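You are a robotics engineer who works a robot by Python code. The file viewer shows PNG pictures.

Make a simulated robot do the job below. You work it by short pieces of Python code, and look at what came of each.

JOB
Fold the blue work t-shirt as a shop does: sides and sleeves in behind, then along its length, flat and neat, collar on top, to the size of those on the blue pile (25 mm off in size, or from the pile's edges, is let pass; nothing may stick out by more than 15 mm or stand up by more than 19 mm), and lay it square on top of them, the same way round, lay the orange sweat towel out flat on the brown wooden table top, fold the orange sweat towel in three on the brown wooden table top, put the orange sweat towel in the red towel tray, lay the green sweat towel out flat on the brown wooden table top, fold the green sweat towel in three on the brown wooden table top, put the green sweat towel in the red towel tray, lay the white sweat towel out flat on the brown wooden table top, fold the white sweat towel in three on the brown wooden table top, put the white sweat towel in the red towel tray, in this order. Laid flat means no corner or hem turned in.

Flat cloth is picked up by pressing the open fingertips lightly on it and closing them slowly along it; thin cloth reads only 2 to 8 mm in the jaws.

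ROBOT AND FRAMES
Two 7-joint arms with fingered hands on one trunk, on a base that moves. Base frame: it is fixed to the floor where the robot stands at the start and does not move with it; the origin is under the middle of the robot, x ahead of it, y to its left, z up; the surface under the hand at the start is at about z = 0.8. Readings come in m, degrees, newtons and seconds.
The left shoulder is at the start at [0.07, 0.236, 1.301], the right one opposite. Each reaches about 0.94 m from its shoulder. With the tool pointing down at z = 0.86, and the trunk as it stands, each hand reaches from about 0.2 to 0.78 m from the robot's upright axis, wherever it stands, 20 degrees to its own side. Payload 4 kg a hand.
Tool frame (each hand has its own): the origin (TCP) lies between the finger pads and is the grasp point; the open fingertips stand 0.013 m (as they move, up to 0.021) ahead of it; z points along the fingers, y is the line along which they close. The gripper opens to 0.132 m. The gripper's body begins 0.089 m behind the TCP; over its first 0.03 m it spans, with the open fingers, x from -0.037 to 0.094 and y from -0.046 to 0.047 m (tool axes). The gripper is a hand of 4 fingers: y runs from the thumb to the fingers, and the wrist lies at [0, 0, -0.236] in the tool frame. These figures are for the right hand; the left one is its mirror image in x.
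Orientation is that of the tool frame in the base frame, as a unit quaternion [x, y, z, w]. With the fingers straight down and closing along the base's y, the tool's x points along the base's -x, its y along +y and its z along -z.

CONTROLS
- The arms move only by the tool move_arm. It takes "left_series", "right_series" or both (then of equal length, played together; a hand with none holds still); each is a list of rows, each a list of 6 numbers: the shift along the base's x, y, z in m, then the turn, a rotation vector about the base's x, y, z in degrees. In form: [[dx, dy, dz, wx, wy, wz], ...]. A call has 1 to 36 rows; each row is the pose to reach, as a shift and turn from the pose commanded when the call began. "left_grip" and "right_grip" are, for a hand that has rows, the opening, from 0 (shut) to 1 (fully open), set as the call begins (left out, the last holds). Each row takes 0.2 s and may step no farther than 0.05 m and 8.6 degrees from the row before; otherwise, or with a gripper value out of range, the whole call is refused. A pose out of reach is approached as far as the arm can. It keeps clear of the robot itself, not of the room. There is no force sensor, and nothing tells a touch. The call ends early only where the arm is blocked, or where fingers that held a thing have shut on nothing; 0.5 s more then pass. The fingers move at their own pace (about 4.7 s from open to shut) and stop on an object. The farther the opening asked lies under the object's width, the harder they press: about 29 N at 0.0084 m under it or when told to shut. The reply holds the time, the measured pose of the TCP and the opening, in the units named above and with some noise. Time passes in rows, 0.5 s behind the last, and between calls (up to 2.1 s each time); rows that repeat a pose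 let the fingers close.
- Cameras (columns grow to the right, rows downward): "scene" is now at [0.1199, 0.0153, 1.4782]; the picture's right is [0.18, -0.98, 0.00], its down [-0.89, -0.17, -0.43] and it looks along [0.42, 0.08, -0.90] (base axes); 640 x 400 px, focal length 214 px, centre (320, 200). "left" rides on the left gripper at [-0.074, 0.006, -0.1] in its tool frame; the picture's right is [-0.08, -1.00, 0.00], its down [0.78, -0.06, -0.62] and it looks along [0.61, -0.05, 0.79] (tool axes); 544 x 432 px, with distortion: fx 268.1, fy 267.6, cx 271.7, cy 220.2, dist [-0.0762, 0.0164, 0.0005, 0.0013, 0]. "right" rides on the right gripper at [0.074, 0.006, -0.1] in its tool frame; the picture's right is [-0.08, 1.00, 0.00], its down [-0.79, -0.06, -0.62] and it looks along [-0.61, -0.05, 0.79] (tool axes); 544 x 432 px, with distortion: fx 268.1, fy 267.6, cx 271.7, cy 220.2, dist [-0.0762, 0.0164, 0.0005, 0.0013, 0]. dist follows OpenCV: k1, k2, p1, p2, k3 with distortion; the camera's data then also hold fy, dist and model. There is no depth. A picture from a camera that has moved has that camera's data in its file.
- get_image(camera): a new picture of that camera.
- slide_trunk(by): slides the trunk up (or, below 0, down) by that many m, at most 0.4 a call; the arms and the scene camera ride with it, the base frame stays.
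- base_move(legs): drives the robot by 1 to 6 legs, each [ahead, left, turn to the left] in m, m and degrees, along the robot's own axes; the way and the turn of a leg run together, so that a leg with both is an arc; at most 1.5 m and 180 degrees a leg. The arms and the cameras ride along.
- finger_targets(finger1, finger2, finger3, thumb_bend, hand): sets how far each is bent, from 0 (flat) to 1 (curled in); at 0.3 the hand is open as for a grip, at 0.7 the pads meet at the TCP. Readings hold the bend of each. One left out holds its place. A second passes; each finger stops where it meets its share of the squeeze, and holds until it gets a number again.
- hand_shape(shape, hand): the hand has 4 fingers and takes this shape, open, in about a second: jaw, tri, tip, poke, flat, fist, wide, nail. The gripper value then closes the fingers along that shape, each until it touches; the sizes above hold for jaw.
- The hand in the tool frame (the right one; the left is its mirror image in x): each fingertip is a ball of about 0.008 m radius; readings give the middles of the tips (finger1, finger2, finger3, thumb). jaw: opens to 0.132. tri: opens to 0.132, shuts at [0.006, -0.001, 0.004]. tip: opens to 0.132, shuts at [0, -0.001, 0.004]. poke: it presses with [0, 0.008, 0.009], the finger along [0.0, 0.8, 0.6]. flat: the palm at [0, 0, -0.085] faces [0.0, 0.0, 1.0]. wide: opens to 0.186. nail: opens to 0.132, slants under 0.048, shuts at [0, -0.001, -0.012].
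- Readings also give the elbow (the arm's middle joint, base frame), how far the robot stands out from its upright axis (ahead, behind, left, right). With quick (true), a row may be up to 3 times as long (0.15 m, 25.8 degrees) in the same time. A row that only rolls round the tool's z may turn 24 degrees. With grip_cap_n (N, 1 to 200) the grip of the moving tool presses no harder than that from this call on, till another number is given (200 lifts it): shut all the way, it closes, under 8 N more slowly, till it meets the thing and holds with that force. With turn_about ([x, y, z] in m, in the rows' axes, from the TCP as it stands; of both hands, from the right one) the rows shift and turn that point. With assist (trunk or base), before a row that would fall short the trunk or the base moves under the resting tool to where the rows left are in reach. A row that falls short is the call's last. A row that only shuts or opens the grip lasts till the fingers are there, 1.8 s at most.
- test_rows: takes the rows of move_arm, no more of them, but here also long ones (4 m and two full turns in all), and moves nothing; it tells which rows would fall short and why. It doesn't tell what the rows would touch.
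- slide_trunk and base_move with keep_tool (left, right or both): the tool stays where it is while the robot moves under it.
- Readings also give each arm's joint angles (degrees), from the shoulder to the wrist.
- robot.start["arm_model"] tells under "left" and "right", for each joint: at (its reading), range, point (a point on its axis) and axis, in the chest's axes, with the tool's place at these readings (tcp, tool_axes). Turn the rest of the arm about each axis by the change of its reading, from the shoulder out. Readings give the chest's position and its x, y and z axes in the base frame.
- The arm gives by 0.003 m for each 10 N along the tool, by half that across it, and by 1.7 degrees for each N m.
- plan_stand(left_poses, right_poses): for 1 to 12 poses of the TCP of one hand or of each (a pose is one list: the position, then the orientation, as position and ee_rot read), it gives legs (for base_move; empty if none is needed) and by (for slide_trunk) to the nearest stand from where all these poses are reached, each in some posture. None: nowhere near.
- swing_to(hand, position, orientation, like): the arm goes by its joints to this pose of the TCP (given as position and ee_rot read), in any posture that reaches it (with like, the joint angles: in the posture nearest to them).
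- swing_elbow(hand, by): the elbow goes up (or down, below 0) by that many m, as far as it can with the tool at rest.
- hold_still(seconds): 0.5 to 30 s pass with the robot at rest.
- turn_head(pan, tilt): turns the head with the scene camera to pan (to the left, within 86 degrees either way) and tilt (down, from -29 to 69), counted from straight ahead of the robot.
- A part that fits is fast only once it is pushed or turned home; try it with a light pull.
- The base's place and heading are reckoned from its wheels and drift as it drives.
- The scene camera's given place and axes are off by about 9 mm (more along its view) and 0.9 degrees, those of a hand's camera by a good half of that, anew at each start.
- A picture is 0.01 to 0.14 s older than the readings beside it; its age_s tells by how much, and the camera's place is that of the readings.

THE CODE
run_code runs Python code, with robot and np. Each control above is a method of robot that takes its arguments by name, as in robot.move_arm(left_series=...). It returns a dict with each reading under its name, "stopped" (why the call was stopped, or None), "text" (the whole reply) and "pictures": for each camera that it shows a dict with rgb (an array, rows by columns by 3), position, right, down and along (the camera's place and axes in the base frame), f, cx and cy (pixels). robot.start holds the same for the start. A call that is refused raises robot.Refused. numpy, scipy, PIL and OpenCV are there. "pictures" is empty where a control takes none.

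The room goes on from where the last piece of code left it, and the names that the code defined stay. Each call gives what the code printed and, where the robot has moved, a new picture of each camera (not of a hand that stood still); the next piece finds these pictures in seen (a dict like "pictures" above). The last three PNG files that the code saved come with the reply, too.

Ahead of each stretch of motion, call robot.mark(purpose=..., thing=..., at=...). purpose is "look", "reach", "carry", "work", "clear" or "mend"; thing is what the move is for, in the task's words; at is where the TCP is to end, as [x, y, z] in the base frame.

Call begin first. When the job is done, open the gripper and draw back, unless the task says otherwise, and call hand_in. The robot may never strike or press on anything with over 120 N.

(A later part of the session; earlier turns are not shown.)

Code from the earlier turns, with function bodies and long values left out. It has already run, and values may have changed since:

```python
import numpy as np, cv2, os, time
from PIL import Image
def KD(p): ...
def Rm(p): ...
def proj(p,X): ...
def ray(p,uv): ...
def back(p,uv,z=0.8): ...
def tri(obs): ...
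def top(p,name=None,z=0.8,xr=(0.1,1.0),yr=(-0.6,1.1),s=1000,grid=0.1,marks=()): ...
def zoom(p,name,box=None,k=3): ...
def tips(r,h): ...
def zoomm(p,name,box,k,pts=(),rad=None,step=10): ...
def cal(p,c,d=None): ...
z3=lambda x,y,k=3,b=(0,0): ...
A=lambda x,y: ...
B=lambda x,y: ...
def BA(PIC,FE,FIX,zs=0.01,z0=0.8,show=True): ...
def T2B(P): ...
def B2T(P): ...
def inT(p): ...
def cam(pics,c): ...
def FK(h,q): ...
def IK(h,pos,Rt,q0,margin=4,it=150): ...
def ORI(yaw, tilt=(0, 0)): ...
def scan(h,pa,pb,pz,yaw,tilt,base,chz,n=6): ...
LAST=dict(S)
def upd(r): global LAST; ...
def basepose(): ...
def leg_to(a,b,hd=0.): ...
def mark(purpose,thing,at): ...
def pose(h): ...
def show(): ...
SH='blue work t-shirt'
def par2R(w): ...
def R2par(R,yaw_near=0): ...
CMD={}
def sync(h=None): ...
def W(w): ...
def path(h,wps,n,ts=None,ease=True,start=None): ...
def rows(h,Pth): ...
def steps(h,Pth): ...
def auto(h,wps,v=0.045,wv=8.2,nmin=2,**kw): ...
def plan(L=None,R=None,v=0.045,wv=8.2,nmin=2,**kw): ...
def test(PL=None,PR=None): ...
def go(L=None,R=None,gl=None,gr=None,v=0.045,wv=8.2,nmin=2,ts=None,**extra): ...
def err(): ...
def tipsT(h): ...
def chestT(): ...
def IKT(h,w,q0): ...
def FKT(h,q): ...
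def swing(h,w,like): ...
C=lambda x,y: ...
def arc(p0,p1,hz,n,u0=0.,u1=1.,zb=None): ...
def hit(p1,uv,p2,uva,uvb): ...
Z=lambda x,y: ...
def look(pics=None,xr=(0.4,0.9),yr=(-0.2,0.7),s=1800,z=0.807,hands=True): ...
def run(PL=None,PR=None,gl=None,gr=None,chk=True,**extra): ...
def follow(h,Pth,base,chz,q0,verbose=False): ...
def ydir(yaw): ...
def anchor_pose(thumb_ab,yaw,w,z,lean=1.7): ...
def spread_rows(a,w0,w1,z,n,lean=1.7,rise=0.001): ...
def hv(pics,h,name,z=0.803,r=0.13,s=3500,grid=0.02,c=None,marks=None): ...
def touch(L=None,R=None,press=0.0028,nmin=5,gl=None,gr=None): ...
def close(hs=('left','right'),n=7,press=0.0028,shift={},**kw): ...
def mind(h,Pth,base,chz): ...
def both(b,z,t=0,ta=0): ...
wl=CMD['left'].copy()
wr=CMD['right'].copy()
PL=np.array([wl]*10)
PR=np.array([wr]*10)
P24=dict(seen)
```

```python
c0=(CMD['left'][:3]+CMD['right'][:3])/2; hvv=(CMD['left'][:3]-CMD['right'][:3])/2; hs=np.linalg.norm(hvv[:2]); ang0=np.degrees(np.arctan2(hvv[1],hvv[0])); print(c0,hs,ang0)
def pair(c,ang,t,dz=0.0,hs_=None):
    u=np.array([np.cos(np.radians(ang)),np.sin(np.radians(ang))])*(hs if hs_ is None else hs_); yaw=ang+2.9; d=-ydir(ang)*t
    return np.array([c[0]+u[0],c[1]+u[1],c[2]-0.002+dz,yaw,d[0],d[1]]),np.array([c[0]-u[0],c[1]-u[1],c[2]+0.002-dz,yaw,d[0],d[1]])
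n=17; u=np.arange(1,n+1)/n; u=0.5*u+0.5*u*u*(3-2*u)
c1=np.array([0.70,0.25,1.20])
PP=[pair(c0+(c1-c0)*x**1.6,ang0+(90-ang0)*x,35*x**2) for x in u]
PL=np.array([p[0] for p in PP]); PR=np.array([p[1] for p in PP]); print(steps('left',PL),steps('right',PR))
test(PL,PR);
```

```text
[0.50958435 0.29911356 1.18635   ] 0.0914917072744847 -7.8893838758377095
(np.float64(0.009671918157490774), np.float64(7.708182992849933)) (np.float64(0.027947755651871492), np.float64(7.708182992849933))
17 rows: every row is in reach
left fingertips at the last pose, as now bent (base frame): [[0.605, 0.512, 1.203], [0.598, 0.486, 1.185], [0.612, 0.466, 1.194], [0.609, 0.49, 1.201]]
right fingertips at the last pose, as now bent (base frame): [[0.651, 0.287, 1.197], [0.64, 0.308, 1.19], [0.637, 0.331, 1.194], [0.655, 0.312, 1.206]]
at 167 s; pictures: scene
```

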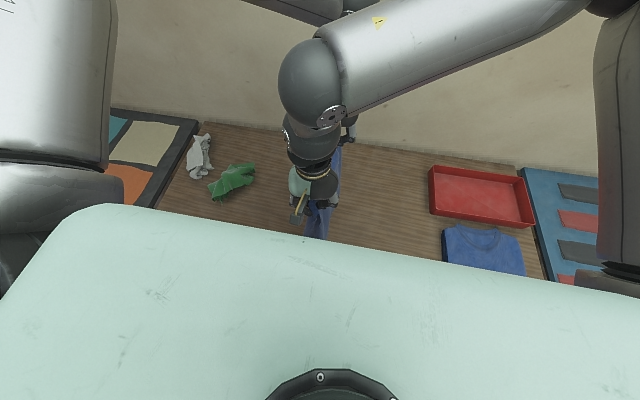

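```python
run(PL,PR)
upd(robot.base_move(legs=[leg_to(-0.12,-0.318,0)])); sync(); show()
```

```text
left [ 0.4785 -0.2309  1.1991] y [-0.82 -0.06 -0.57] z [ 0.57  0.01 -0.82] w 0.0021 jaw [109.4, 25.0, -111.1, 115.3, -71.0, -24.6, 2.5] elb [0.27 0.03 1.56]
right [ 0.4798 -0.4137  1.2029] y [-0.82 -0.05 -0.58] z [ 0.58  0.   -0.82] w 0.0059 jaw [122.7, 17.8, -127.4, 116.6, -55.6, -18.5, 1.0] elb [ 0.25 -0.64  1.62]
base [-0.1106 -0.328   0.2572] chest 1.4565 t 174.9
at 175 s; pictures: scene, right, left
```

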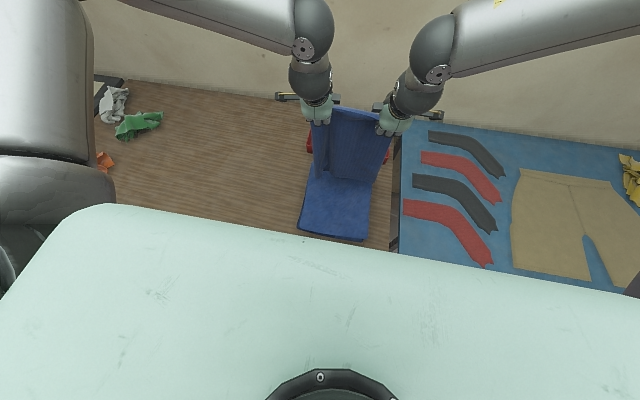

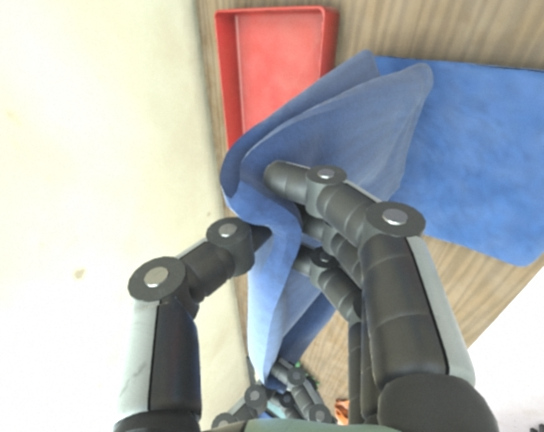

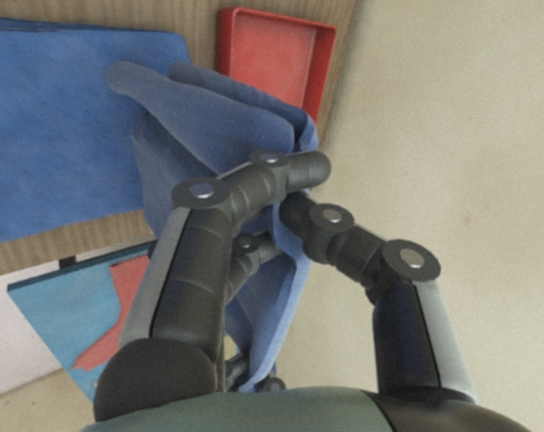

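```python
P25=dict(seen)
zoomm(cam(P25,'scene'),'a.png',(270,80,430,260),7,step=10)
top(cam(P25,'scene'),'b.png',z=0.83,xr=(0.18,0.68),yr=(-0.58,-0.08),s=1800,grid=0.05)
top(cam(P25,'left'),'c.png',z=0.83,xr=(0.18,0.68),yr=(-0.58,-0.08),s=1800,grid=0.05)
```

```text
at 175 s; pictures: a.png, b.png, c.png
```

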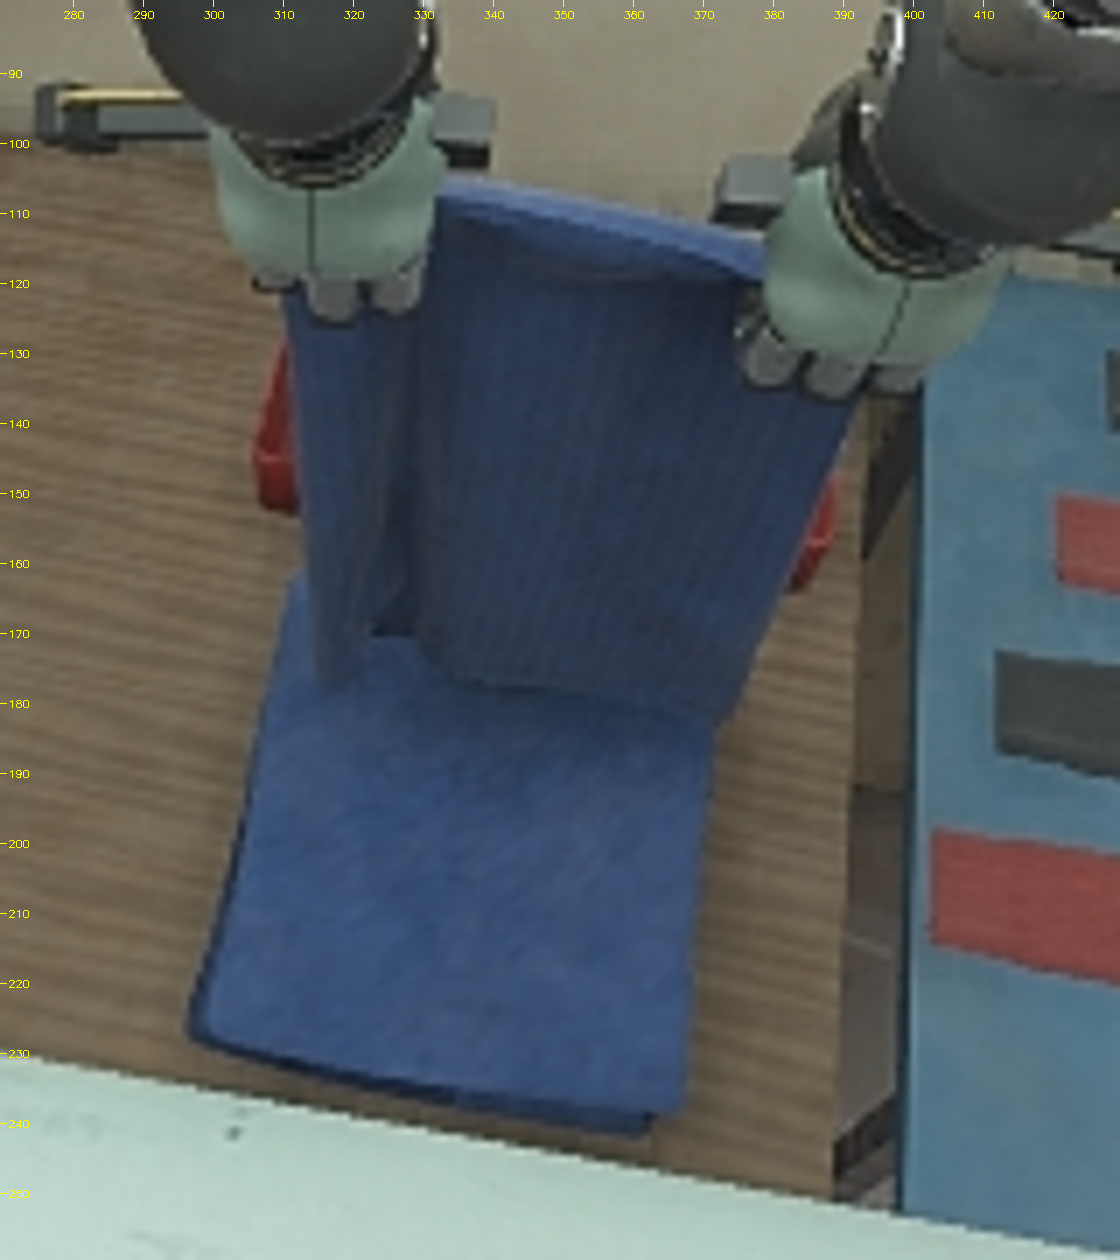

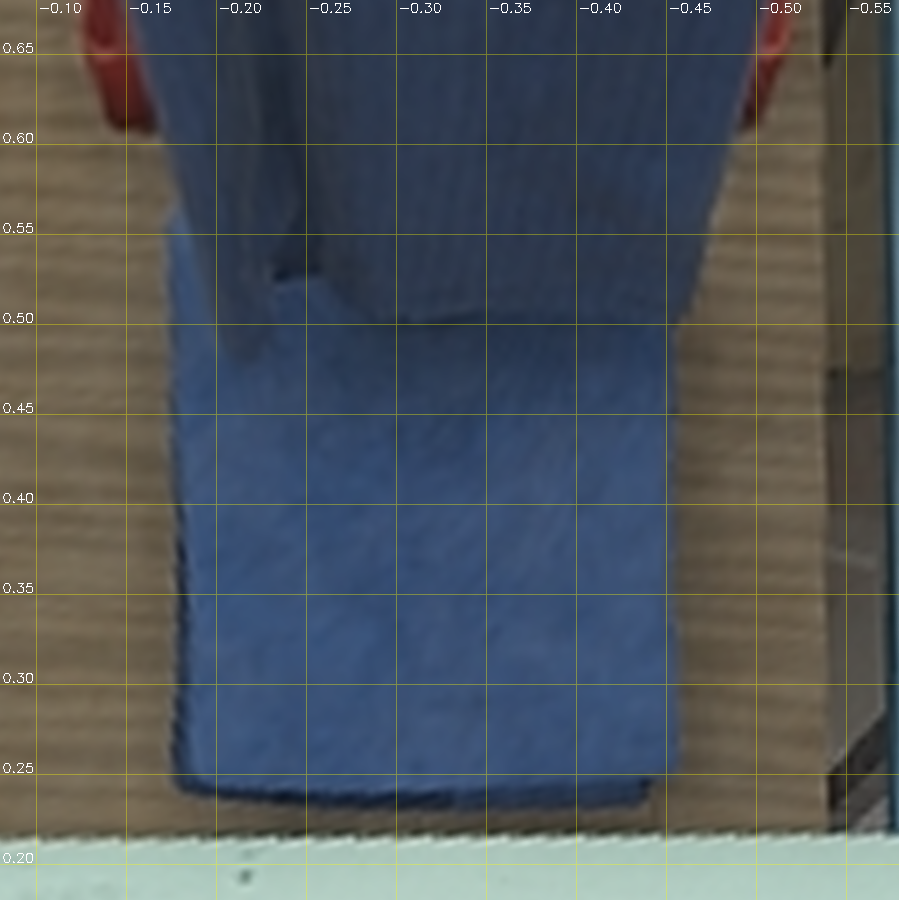

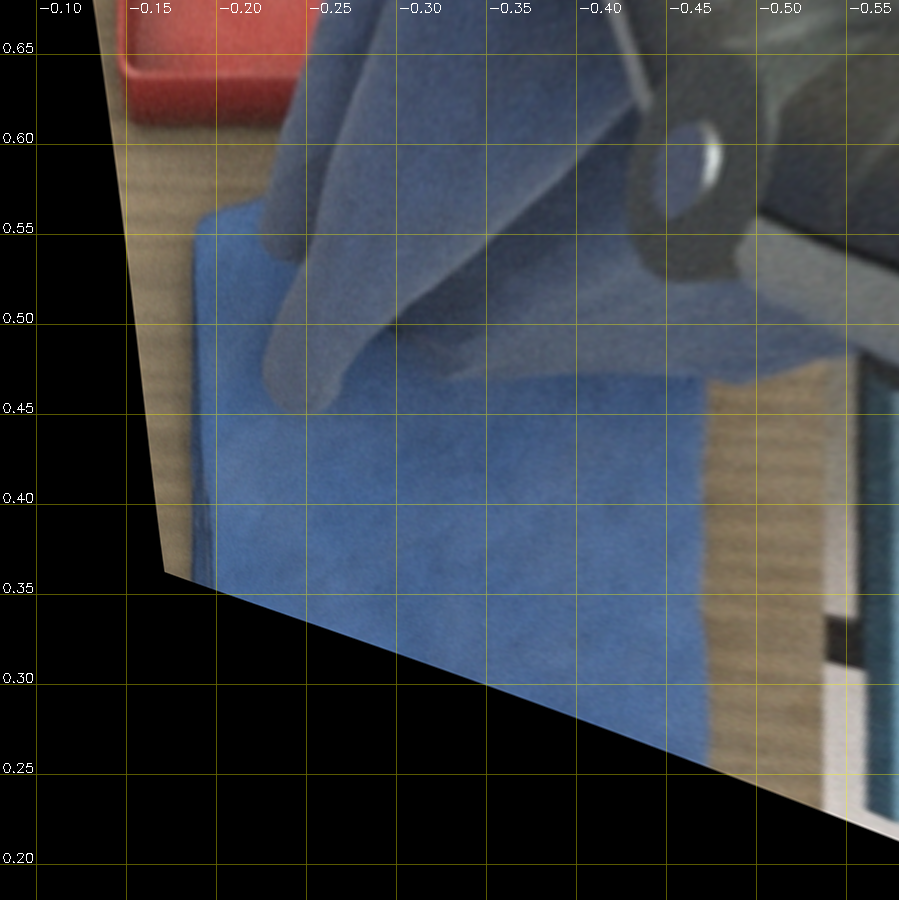

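```python
def front(p,name,a=0.49,br=(-0.52,-0.12),zr=(0.8,1.25),s=2000):
    zs=zr[1]-np.arange(int((zr[1]-zr[0])*s))/s; bs=br[1]-np.arange(int((br[1]-br[0])*s))/s
    BB,ZZ=np.meshgrid(bs,zs); uv=proj(p,np.c_[np.full(BB.size,a),BB.ravel(),ZZ.ravel()]).astype(np.float32)
    im=cv2.remap(np.ascontiguousarray(p['rgb']),uv[:,0].reshape(BB.shape),uv[:,1].reshape(BB.shape),cv2.INTER_CUBIC)
    im=np.clip((im/255.)**0.75*255,0,255).astype(np.uint8); ov=im.copy()
    for z in np.arange(np.ceil(zr[0]/.05-1e-6)*.05,zr[1],0.05):
        r=int(round((zr[1]-z)*s)); cv2.line(ov,(0,r),(im.shape[1],r),(255,255,0),1); cv2.putText(im,'%.2f'%z,(2,r-2),0,0.45,(255,255,255),1)
    for b in np.arange(np.ceil(br[0]/.05-1e-6)*.05,br[1],0.05):
        c=int(round((br[1]-b)*s)); cv2.line(ov,(c,0),(c,im.shape[0]),(255,255,0),1); cv2.putText(im,'%.2f'%b,(c+2,12),0,0.45,(255,255,255),1)
    Image.fromarray(cv2.addWeighted(ov,0.3,im,0.7,0)).save(name)
front(cam(P25,'scene'),'a.png',a=0.475)
top(cam(P25,'right'),'b.png',z=0.83,xr=(0.18,0.68),yr=(-0.58,-0.08),s=1800,grid=0.05)
s25,l25,r25=cam(P25,'scene'),cam(P25,'left'),cam(P25,'right')
print('hem left',tri([(s25,(317,178.5)),(l25,(106,80))]))
print('hem right',tri([(s25,(373,182.5)),(r25,(428,64))]))
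print(s25['position'],l25['position'],r25['position'])
```

```text
hem left (array([ 0.43740276, -0.22934345,  0.90554622]), [array([ 1.4, -0.7]), array([-4.3, -5. ])])
hem right (array([ 0.478528  , -0.45024413,  0.87234293]), [array([-0.2, -0.2]), array([ 0.7, -0.7])])
[ 0.00297828 -0.31148848  1.64115748] [ 0.4019134  -0.15840016  1.27508943] [ 0.41943397 -0.49353321  1.28309777]
at 175 s; pictures: a.png, b.png
```

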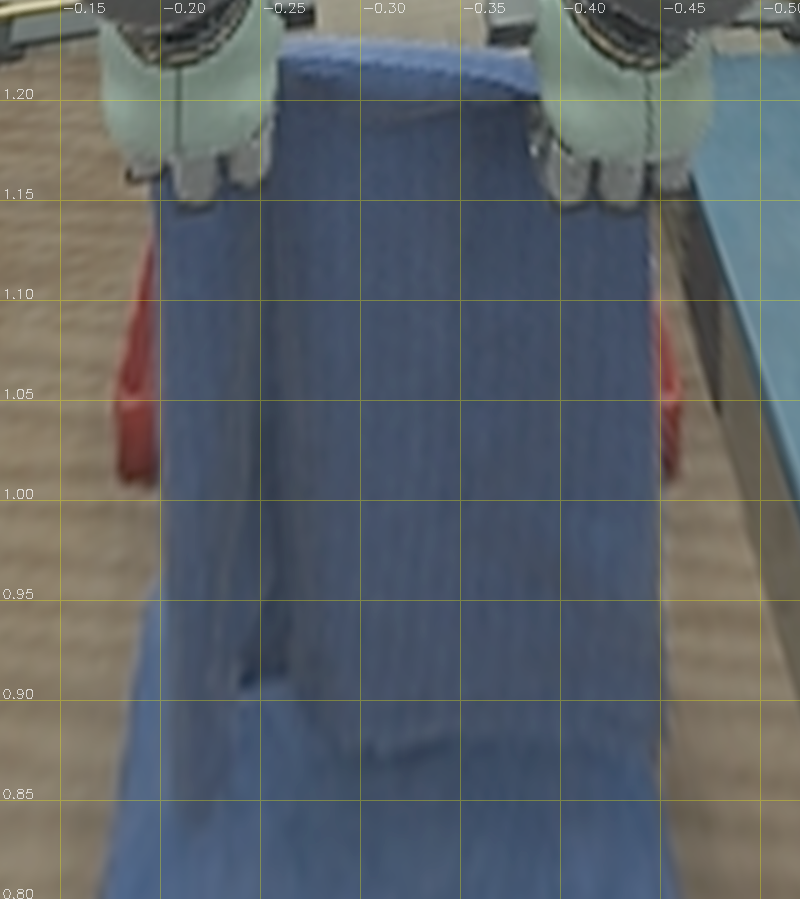

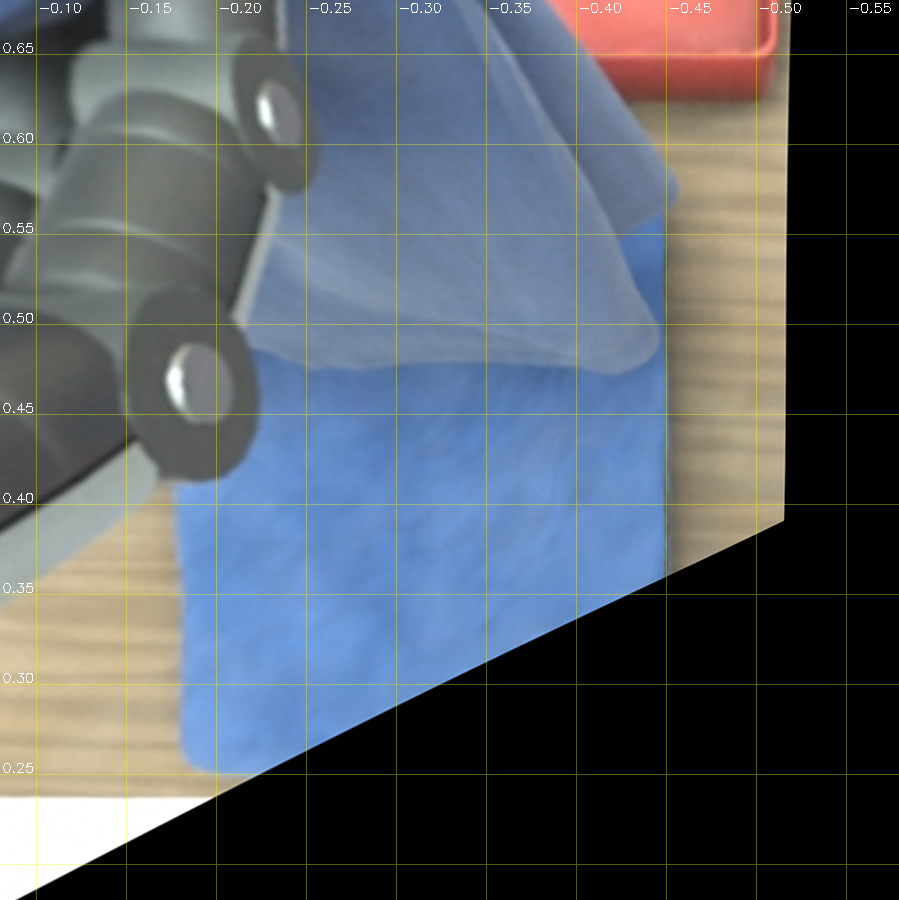

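```python
bc=-0.317
def lay(a,h,t,da=0.0,dz=0.0,b=None):
    b=bc if b is None else b
    return [a-da,b+0.0925,0.83+h-0.002+dz,93,t,0],[a+da,b-0.0925,0.83+h+0.002-dz,93,t,0]
wp=[lay(0.56,0.385,35,0,0.006),lay(0.635,0.375,35,0,0.006),lay(0.62,0.345,35,0.001,0.006),lay(0.565,0.305,37,0.003,0.005),lay(0.49,0.245,40,0.004,0.004),lay(0.415,0.178,43,0.005,0.003),lay(0.35,0.112,46,0.006,0.001),lay(0.305,0.062,48,0.006,0)]
ts=[0.12,0.27,0.37,0.48,0.62,0.76,0.88,1]
PL=path('left',[w[0] for w in wp],32,ts=ts); PR=path('right',[w[1] for w in wp],32,ts=ts); print(steps('left',PL))
run(PL,PR); err()
```

```text
(np.float64(0.02723109133334496), np.float64(0.903552423737346))
left meas-cmd mm [0.1 0.4 0.2] deg [-0.2  0.  -0.1] w 0.0 bend [0.78, 0.65, 0.72, 0.74]
right meas-cmd mm [0.  0.3 0.1] deg [-0.3 -0.1 -0.2] w 0.0059 bend [0.72, 0.66, 0.71, 0.69]
at 184 s; pictures: scene, right, left
```

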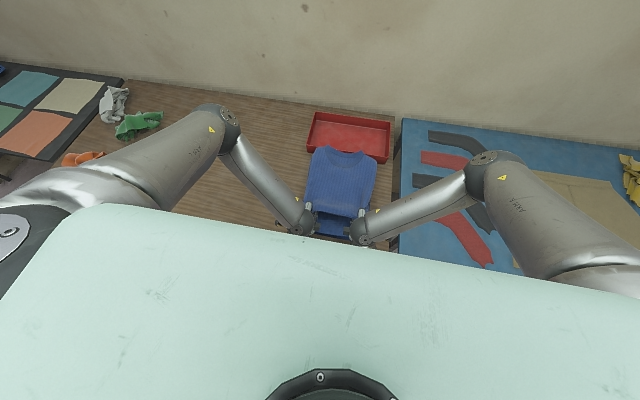

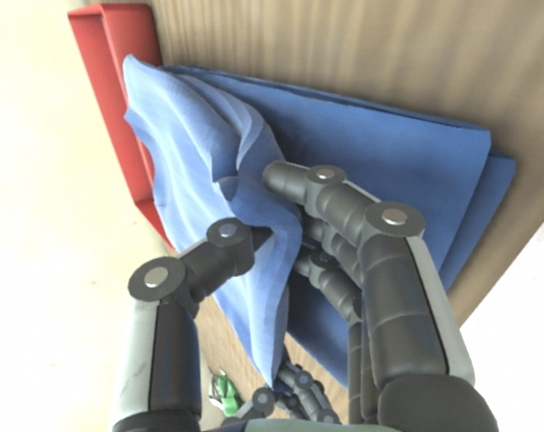

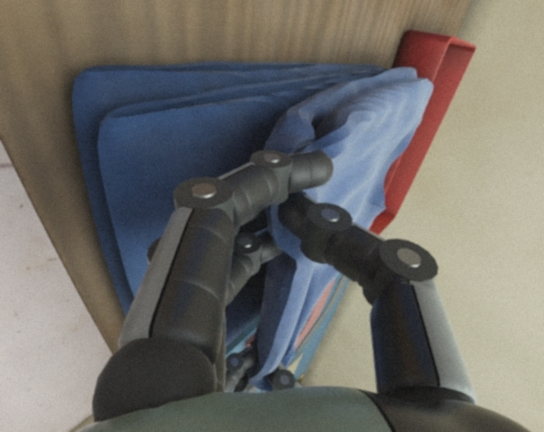

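```python
P26=dict(seen)
def bright(name,g=0.75):
    im=np.array(Image.open(name)); Image.fromarray(np.clip((im/255.)**g*255,0,255).astype(np.uint8)).save(name)
top(cam(P26,'scene'),'a.png',z=0.85,xr=(0.18,0.72),yr=(-0.58,-0.08),s=1900,grid=0.05); bright('a.png')
zoom(P26['left'],'b.png',(40,20,500,400),3); zoom(P26['right'],'c.png',(60,0,530,400),3)
```

```text
at 184 s; pictures: a.png, b.png, c.png
```

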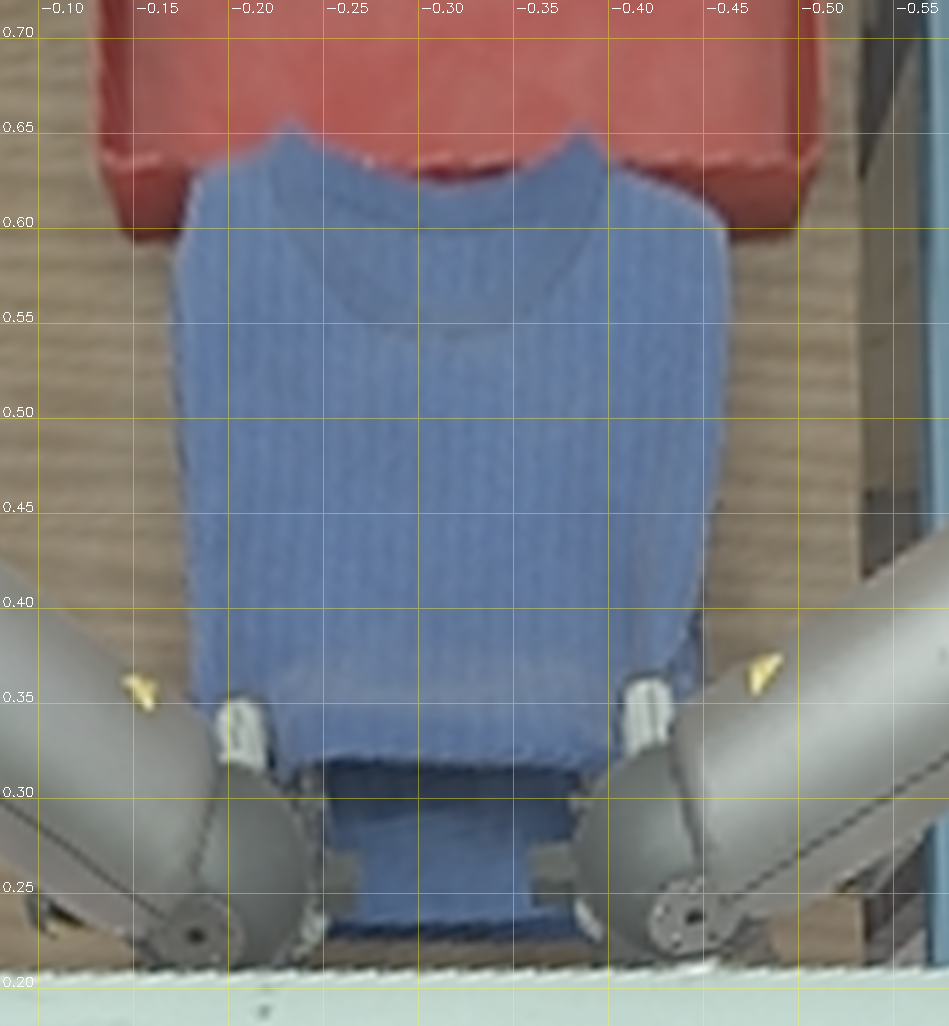

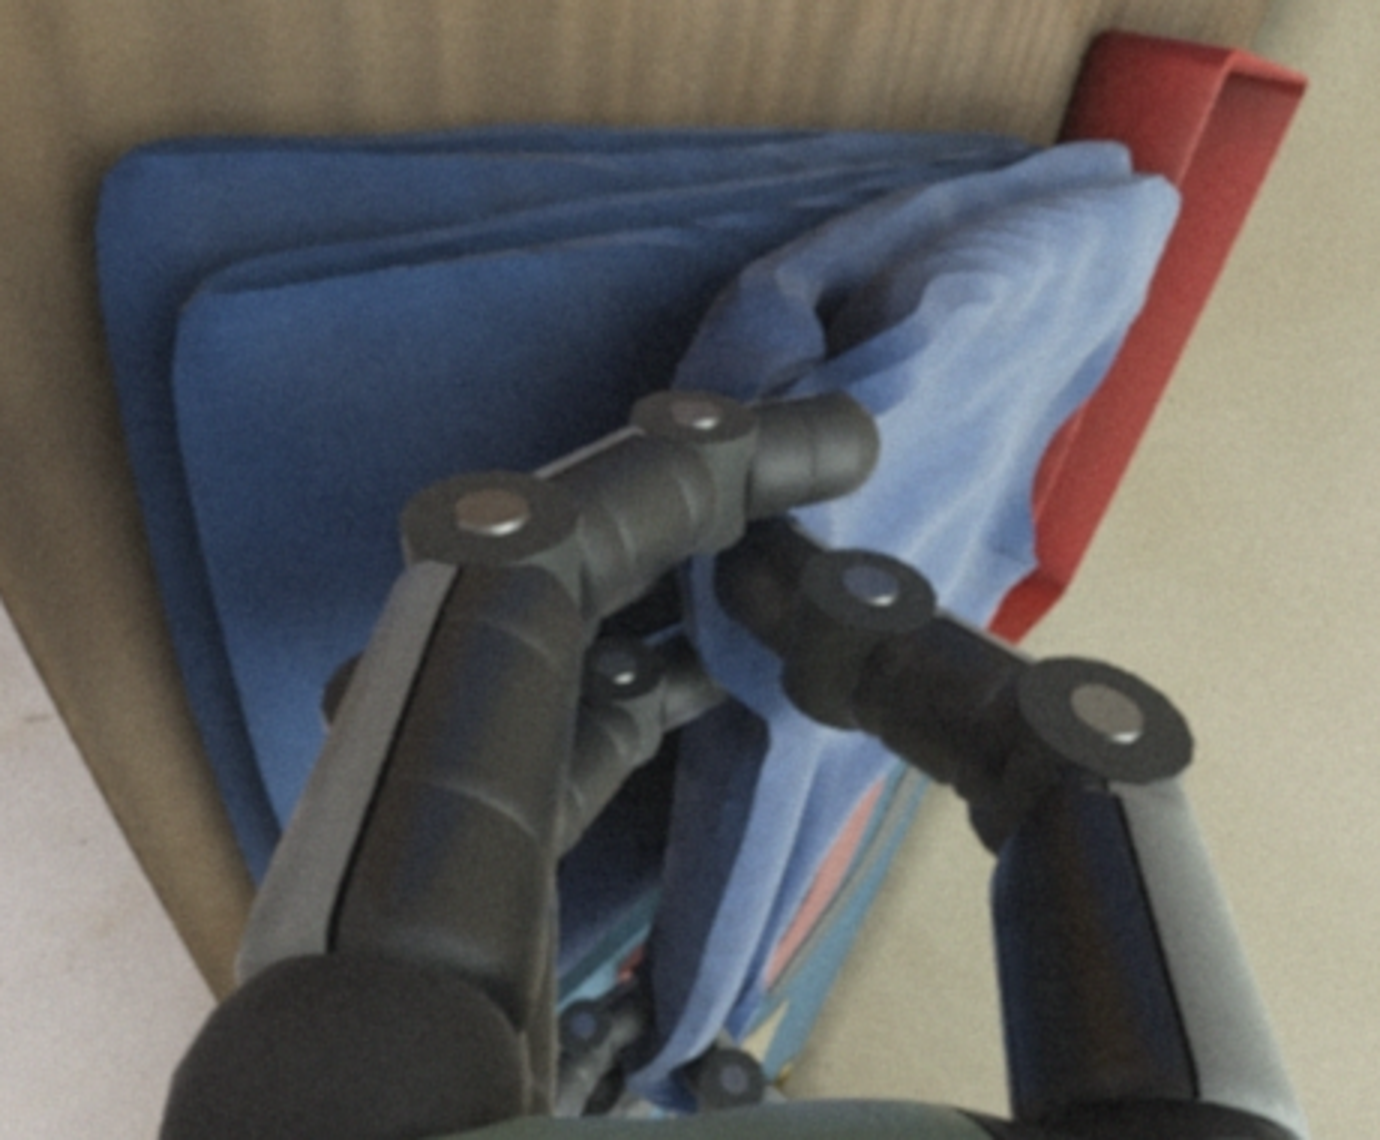

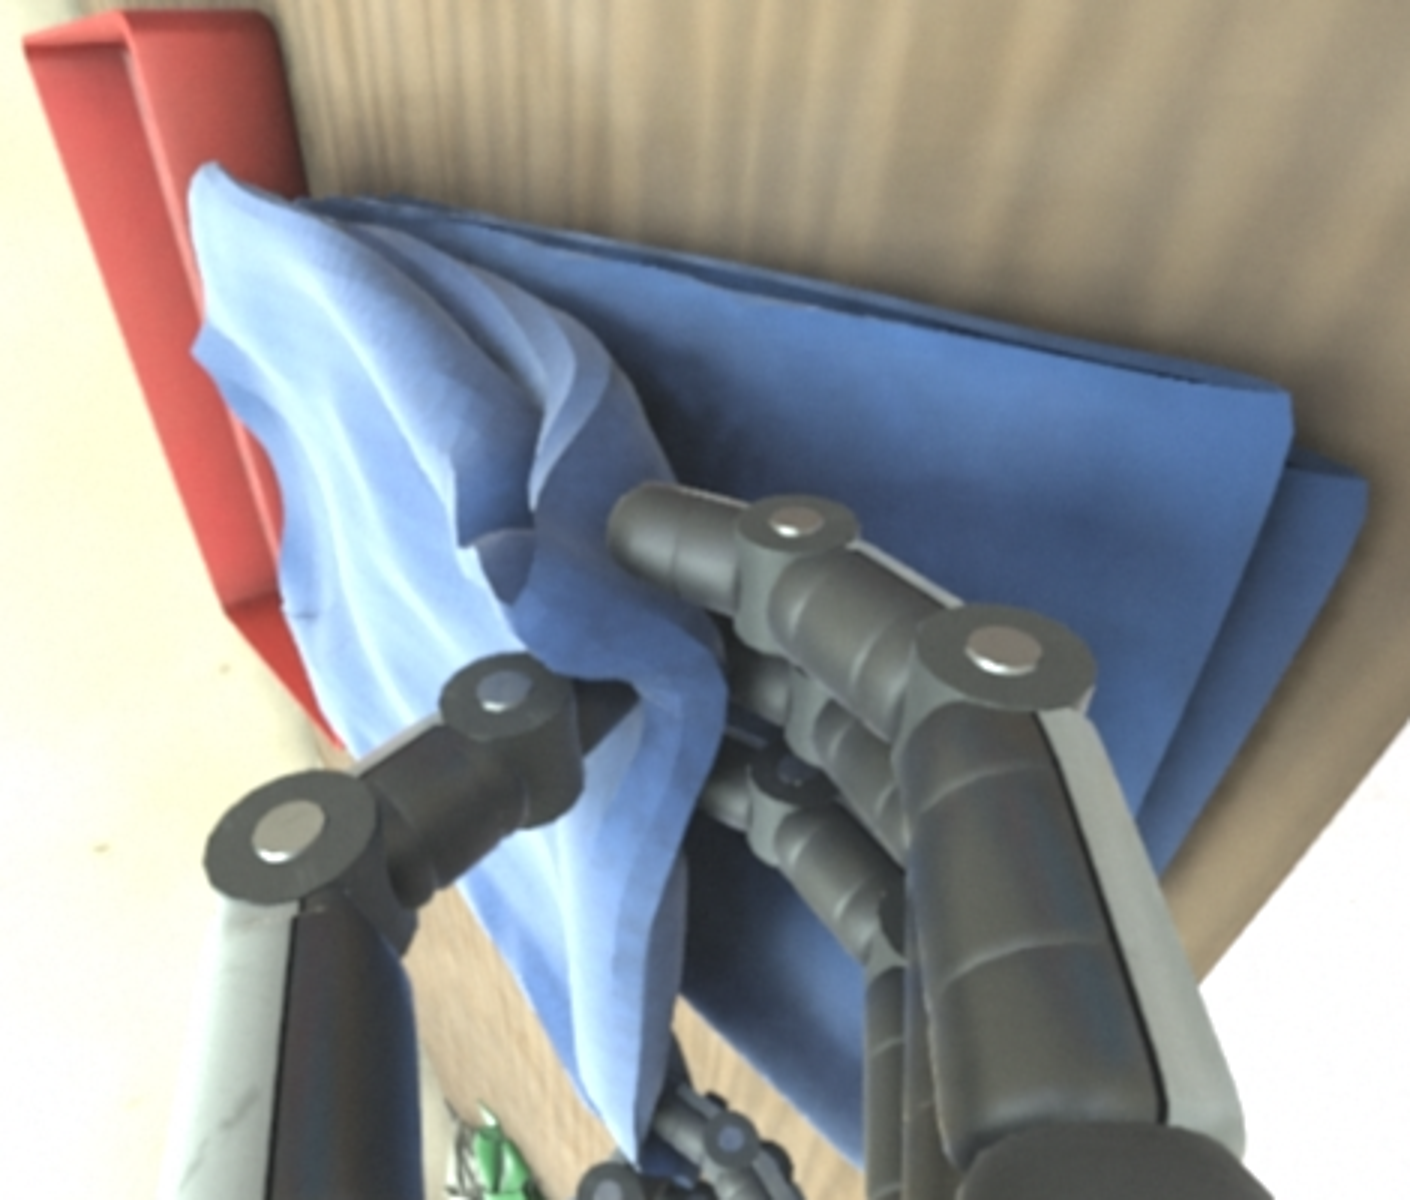

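```python
l,r_=lay(0.258,0.029,50,0.0045,0)
go([l],[r_],nmin=7); err()
P27=dict(scene=robot.get_image(camera='scene')['pictures']['scene'])
top(cam(P27,'scene'),'a.png',z=0.85,xr=(0.18,0.72),yr=(-0.58,-0.08),s=1900,grid=0.05); bright('a.png')
```

```text
left meas-cmd mm [0.6 0.2 2.1] deg [-0.1 -0.3  0.1] w 0.0 bend [0.78, 0.65, 0.72, 0.74]
right meas-cmd mm [-0.   0.6  0.3] deg [-0.  -0.1 -0.1] w 0.0059 bend [0.72, 0.66, 0.71, 0.69]
at 186 s; pictures: scene, right, left, a.png
```

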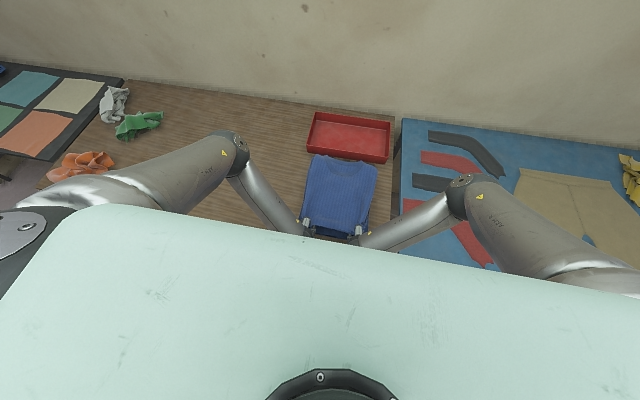

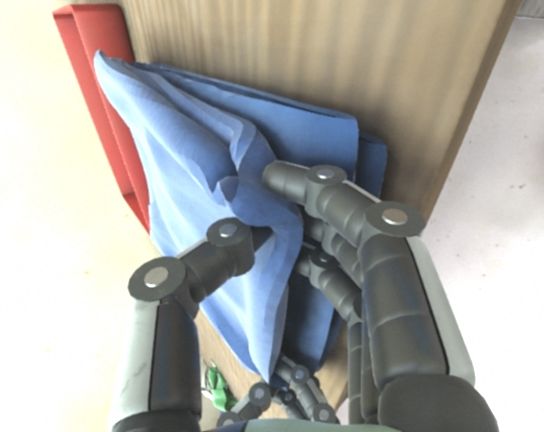

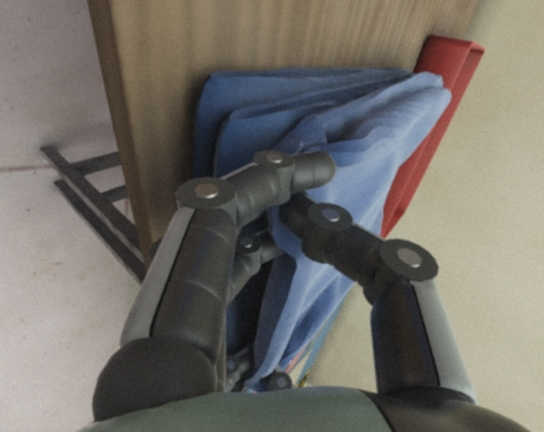

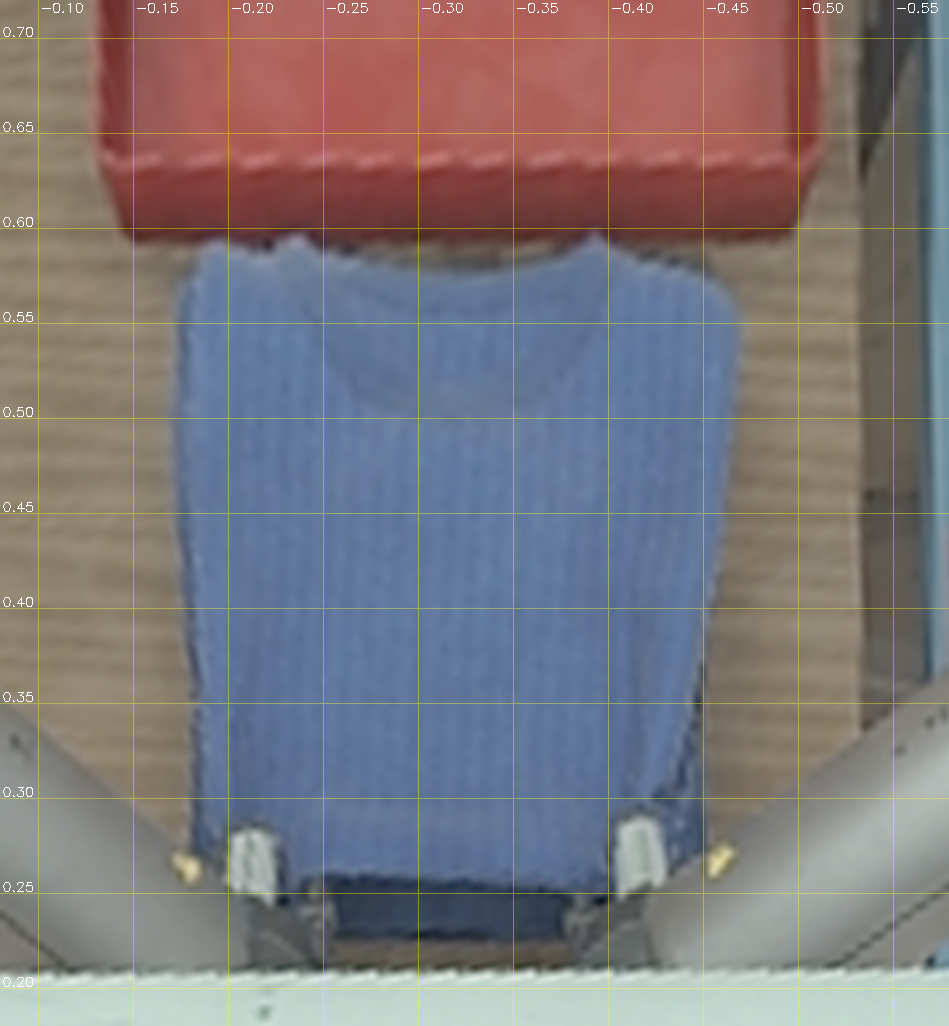

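```python
mark('clear',SH,[0.22,-0.32,0.97])
def off(h,d): return CMD[h]+W(d)
Lw=[off('left',[-0.004,0,0.005]),off('left',[-0.014,0,0.009]),off('left',[-0.05,0,0.012]),off('left',[-0.06,0.01,0.05,0,-10,0]),off('left',[-0.02,0.03,0.13,0,-35,0])]
Rw=[off('right',[-0.004,0,0.004]),off('right',[-0.014,0,0.007]),off('right',[-0.055,0,0.01]),off('right',[-0.065,-0.01,0.05,0,-10,0]),off('right',[-0.025,-0.03,0.13,0,-35,0])]
ts=[0.12,0.3,0.52,0.7,1]
run(path('left',Lw,18,ts=ts,ease=False),path('right',Rw,18,ts=ts,ease=False),gl=0.035,gr=0.035); err()
```

```text
left meas-cmd mm [-0.3  1.5 -0.1] deg [ 0.2 -0.2 -0.3] w 0.0364 bend [0.59, 0.59, 0.6, 0.59]
right meas-cmd mm [0.2 1.4 0.5] deg [-0.  -0.2  0.1] w 0.0357 bend [0.59, 0.59, 0.59, 0.59]
at 193 s; pictures: scene, right, left
```

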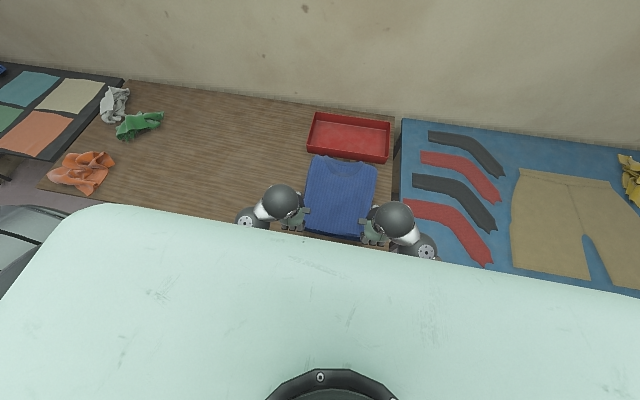

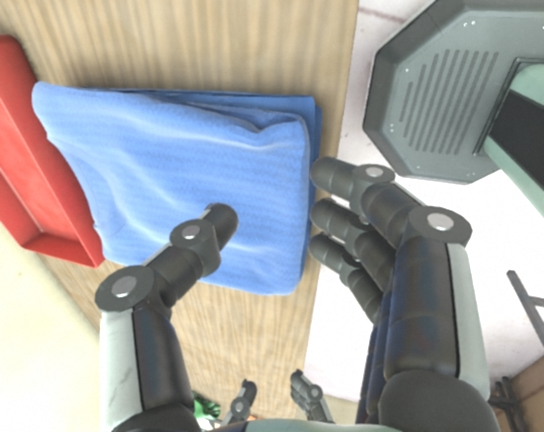

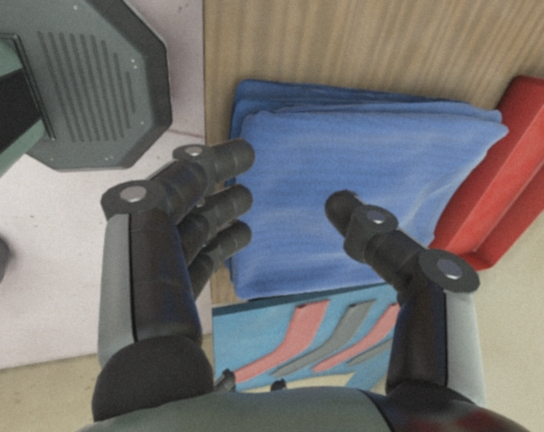

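```python
P28=dict(seen)
top(cam(P28,'scene'),'a.png',z=0.855,xr=(0.18,0.68),yr=(-0.55,-0.10),s=2000,grid=0.05); bright('a.png')
zoom(P28['left'],'b.png',(200,60,544,330),4); zoom(P28['right'],'c.png',(10,60,354,330),4)
```

```text
at 193 s; pictures: a.png, b.png, c.png
```

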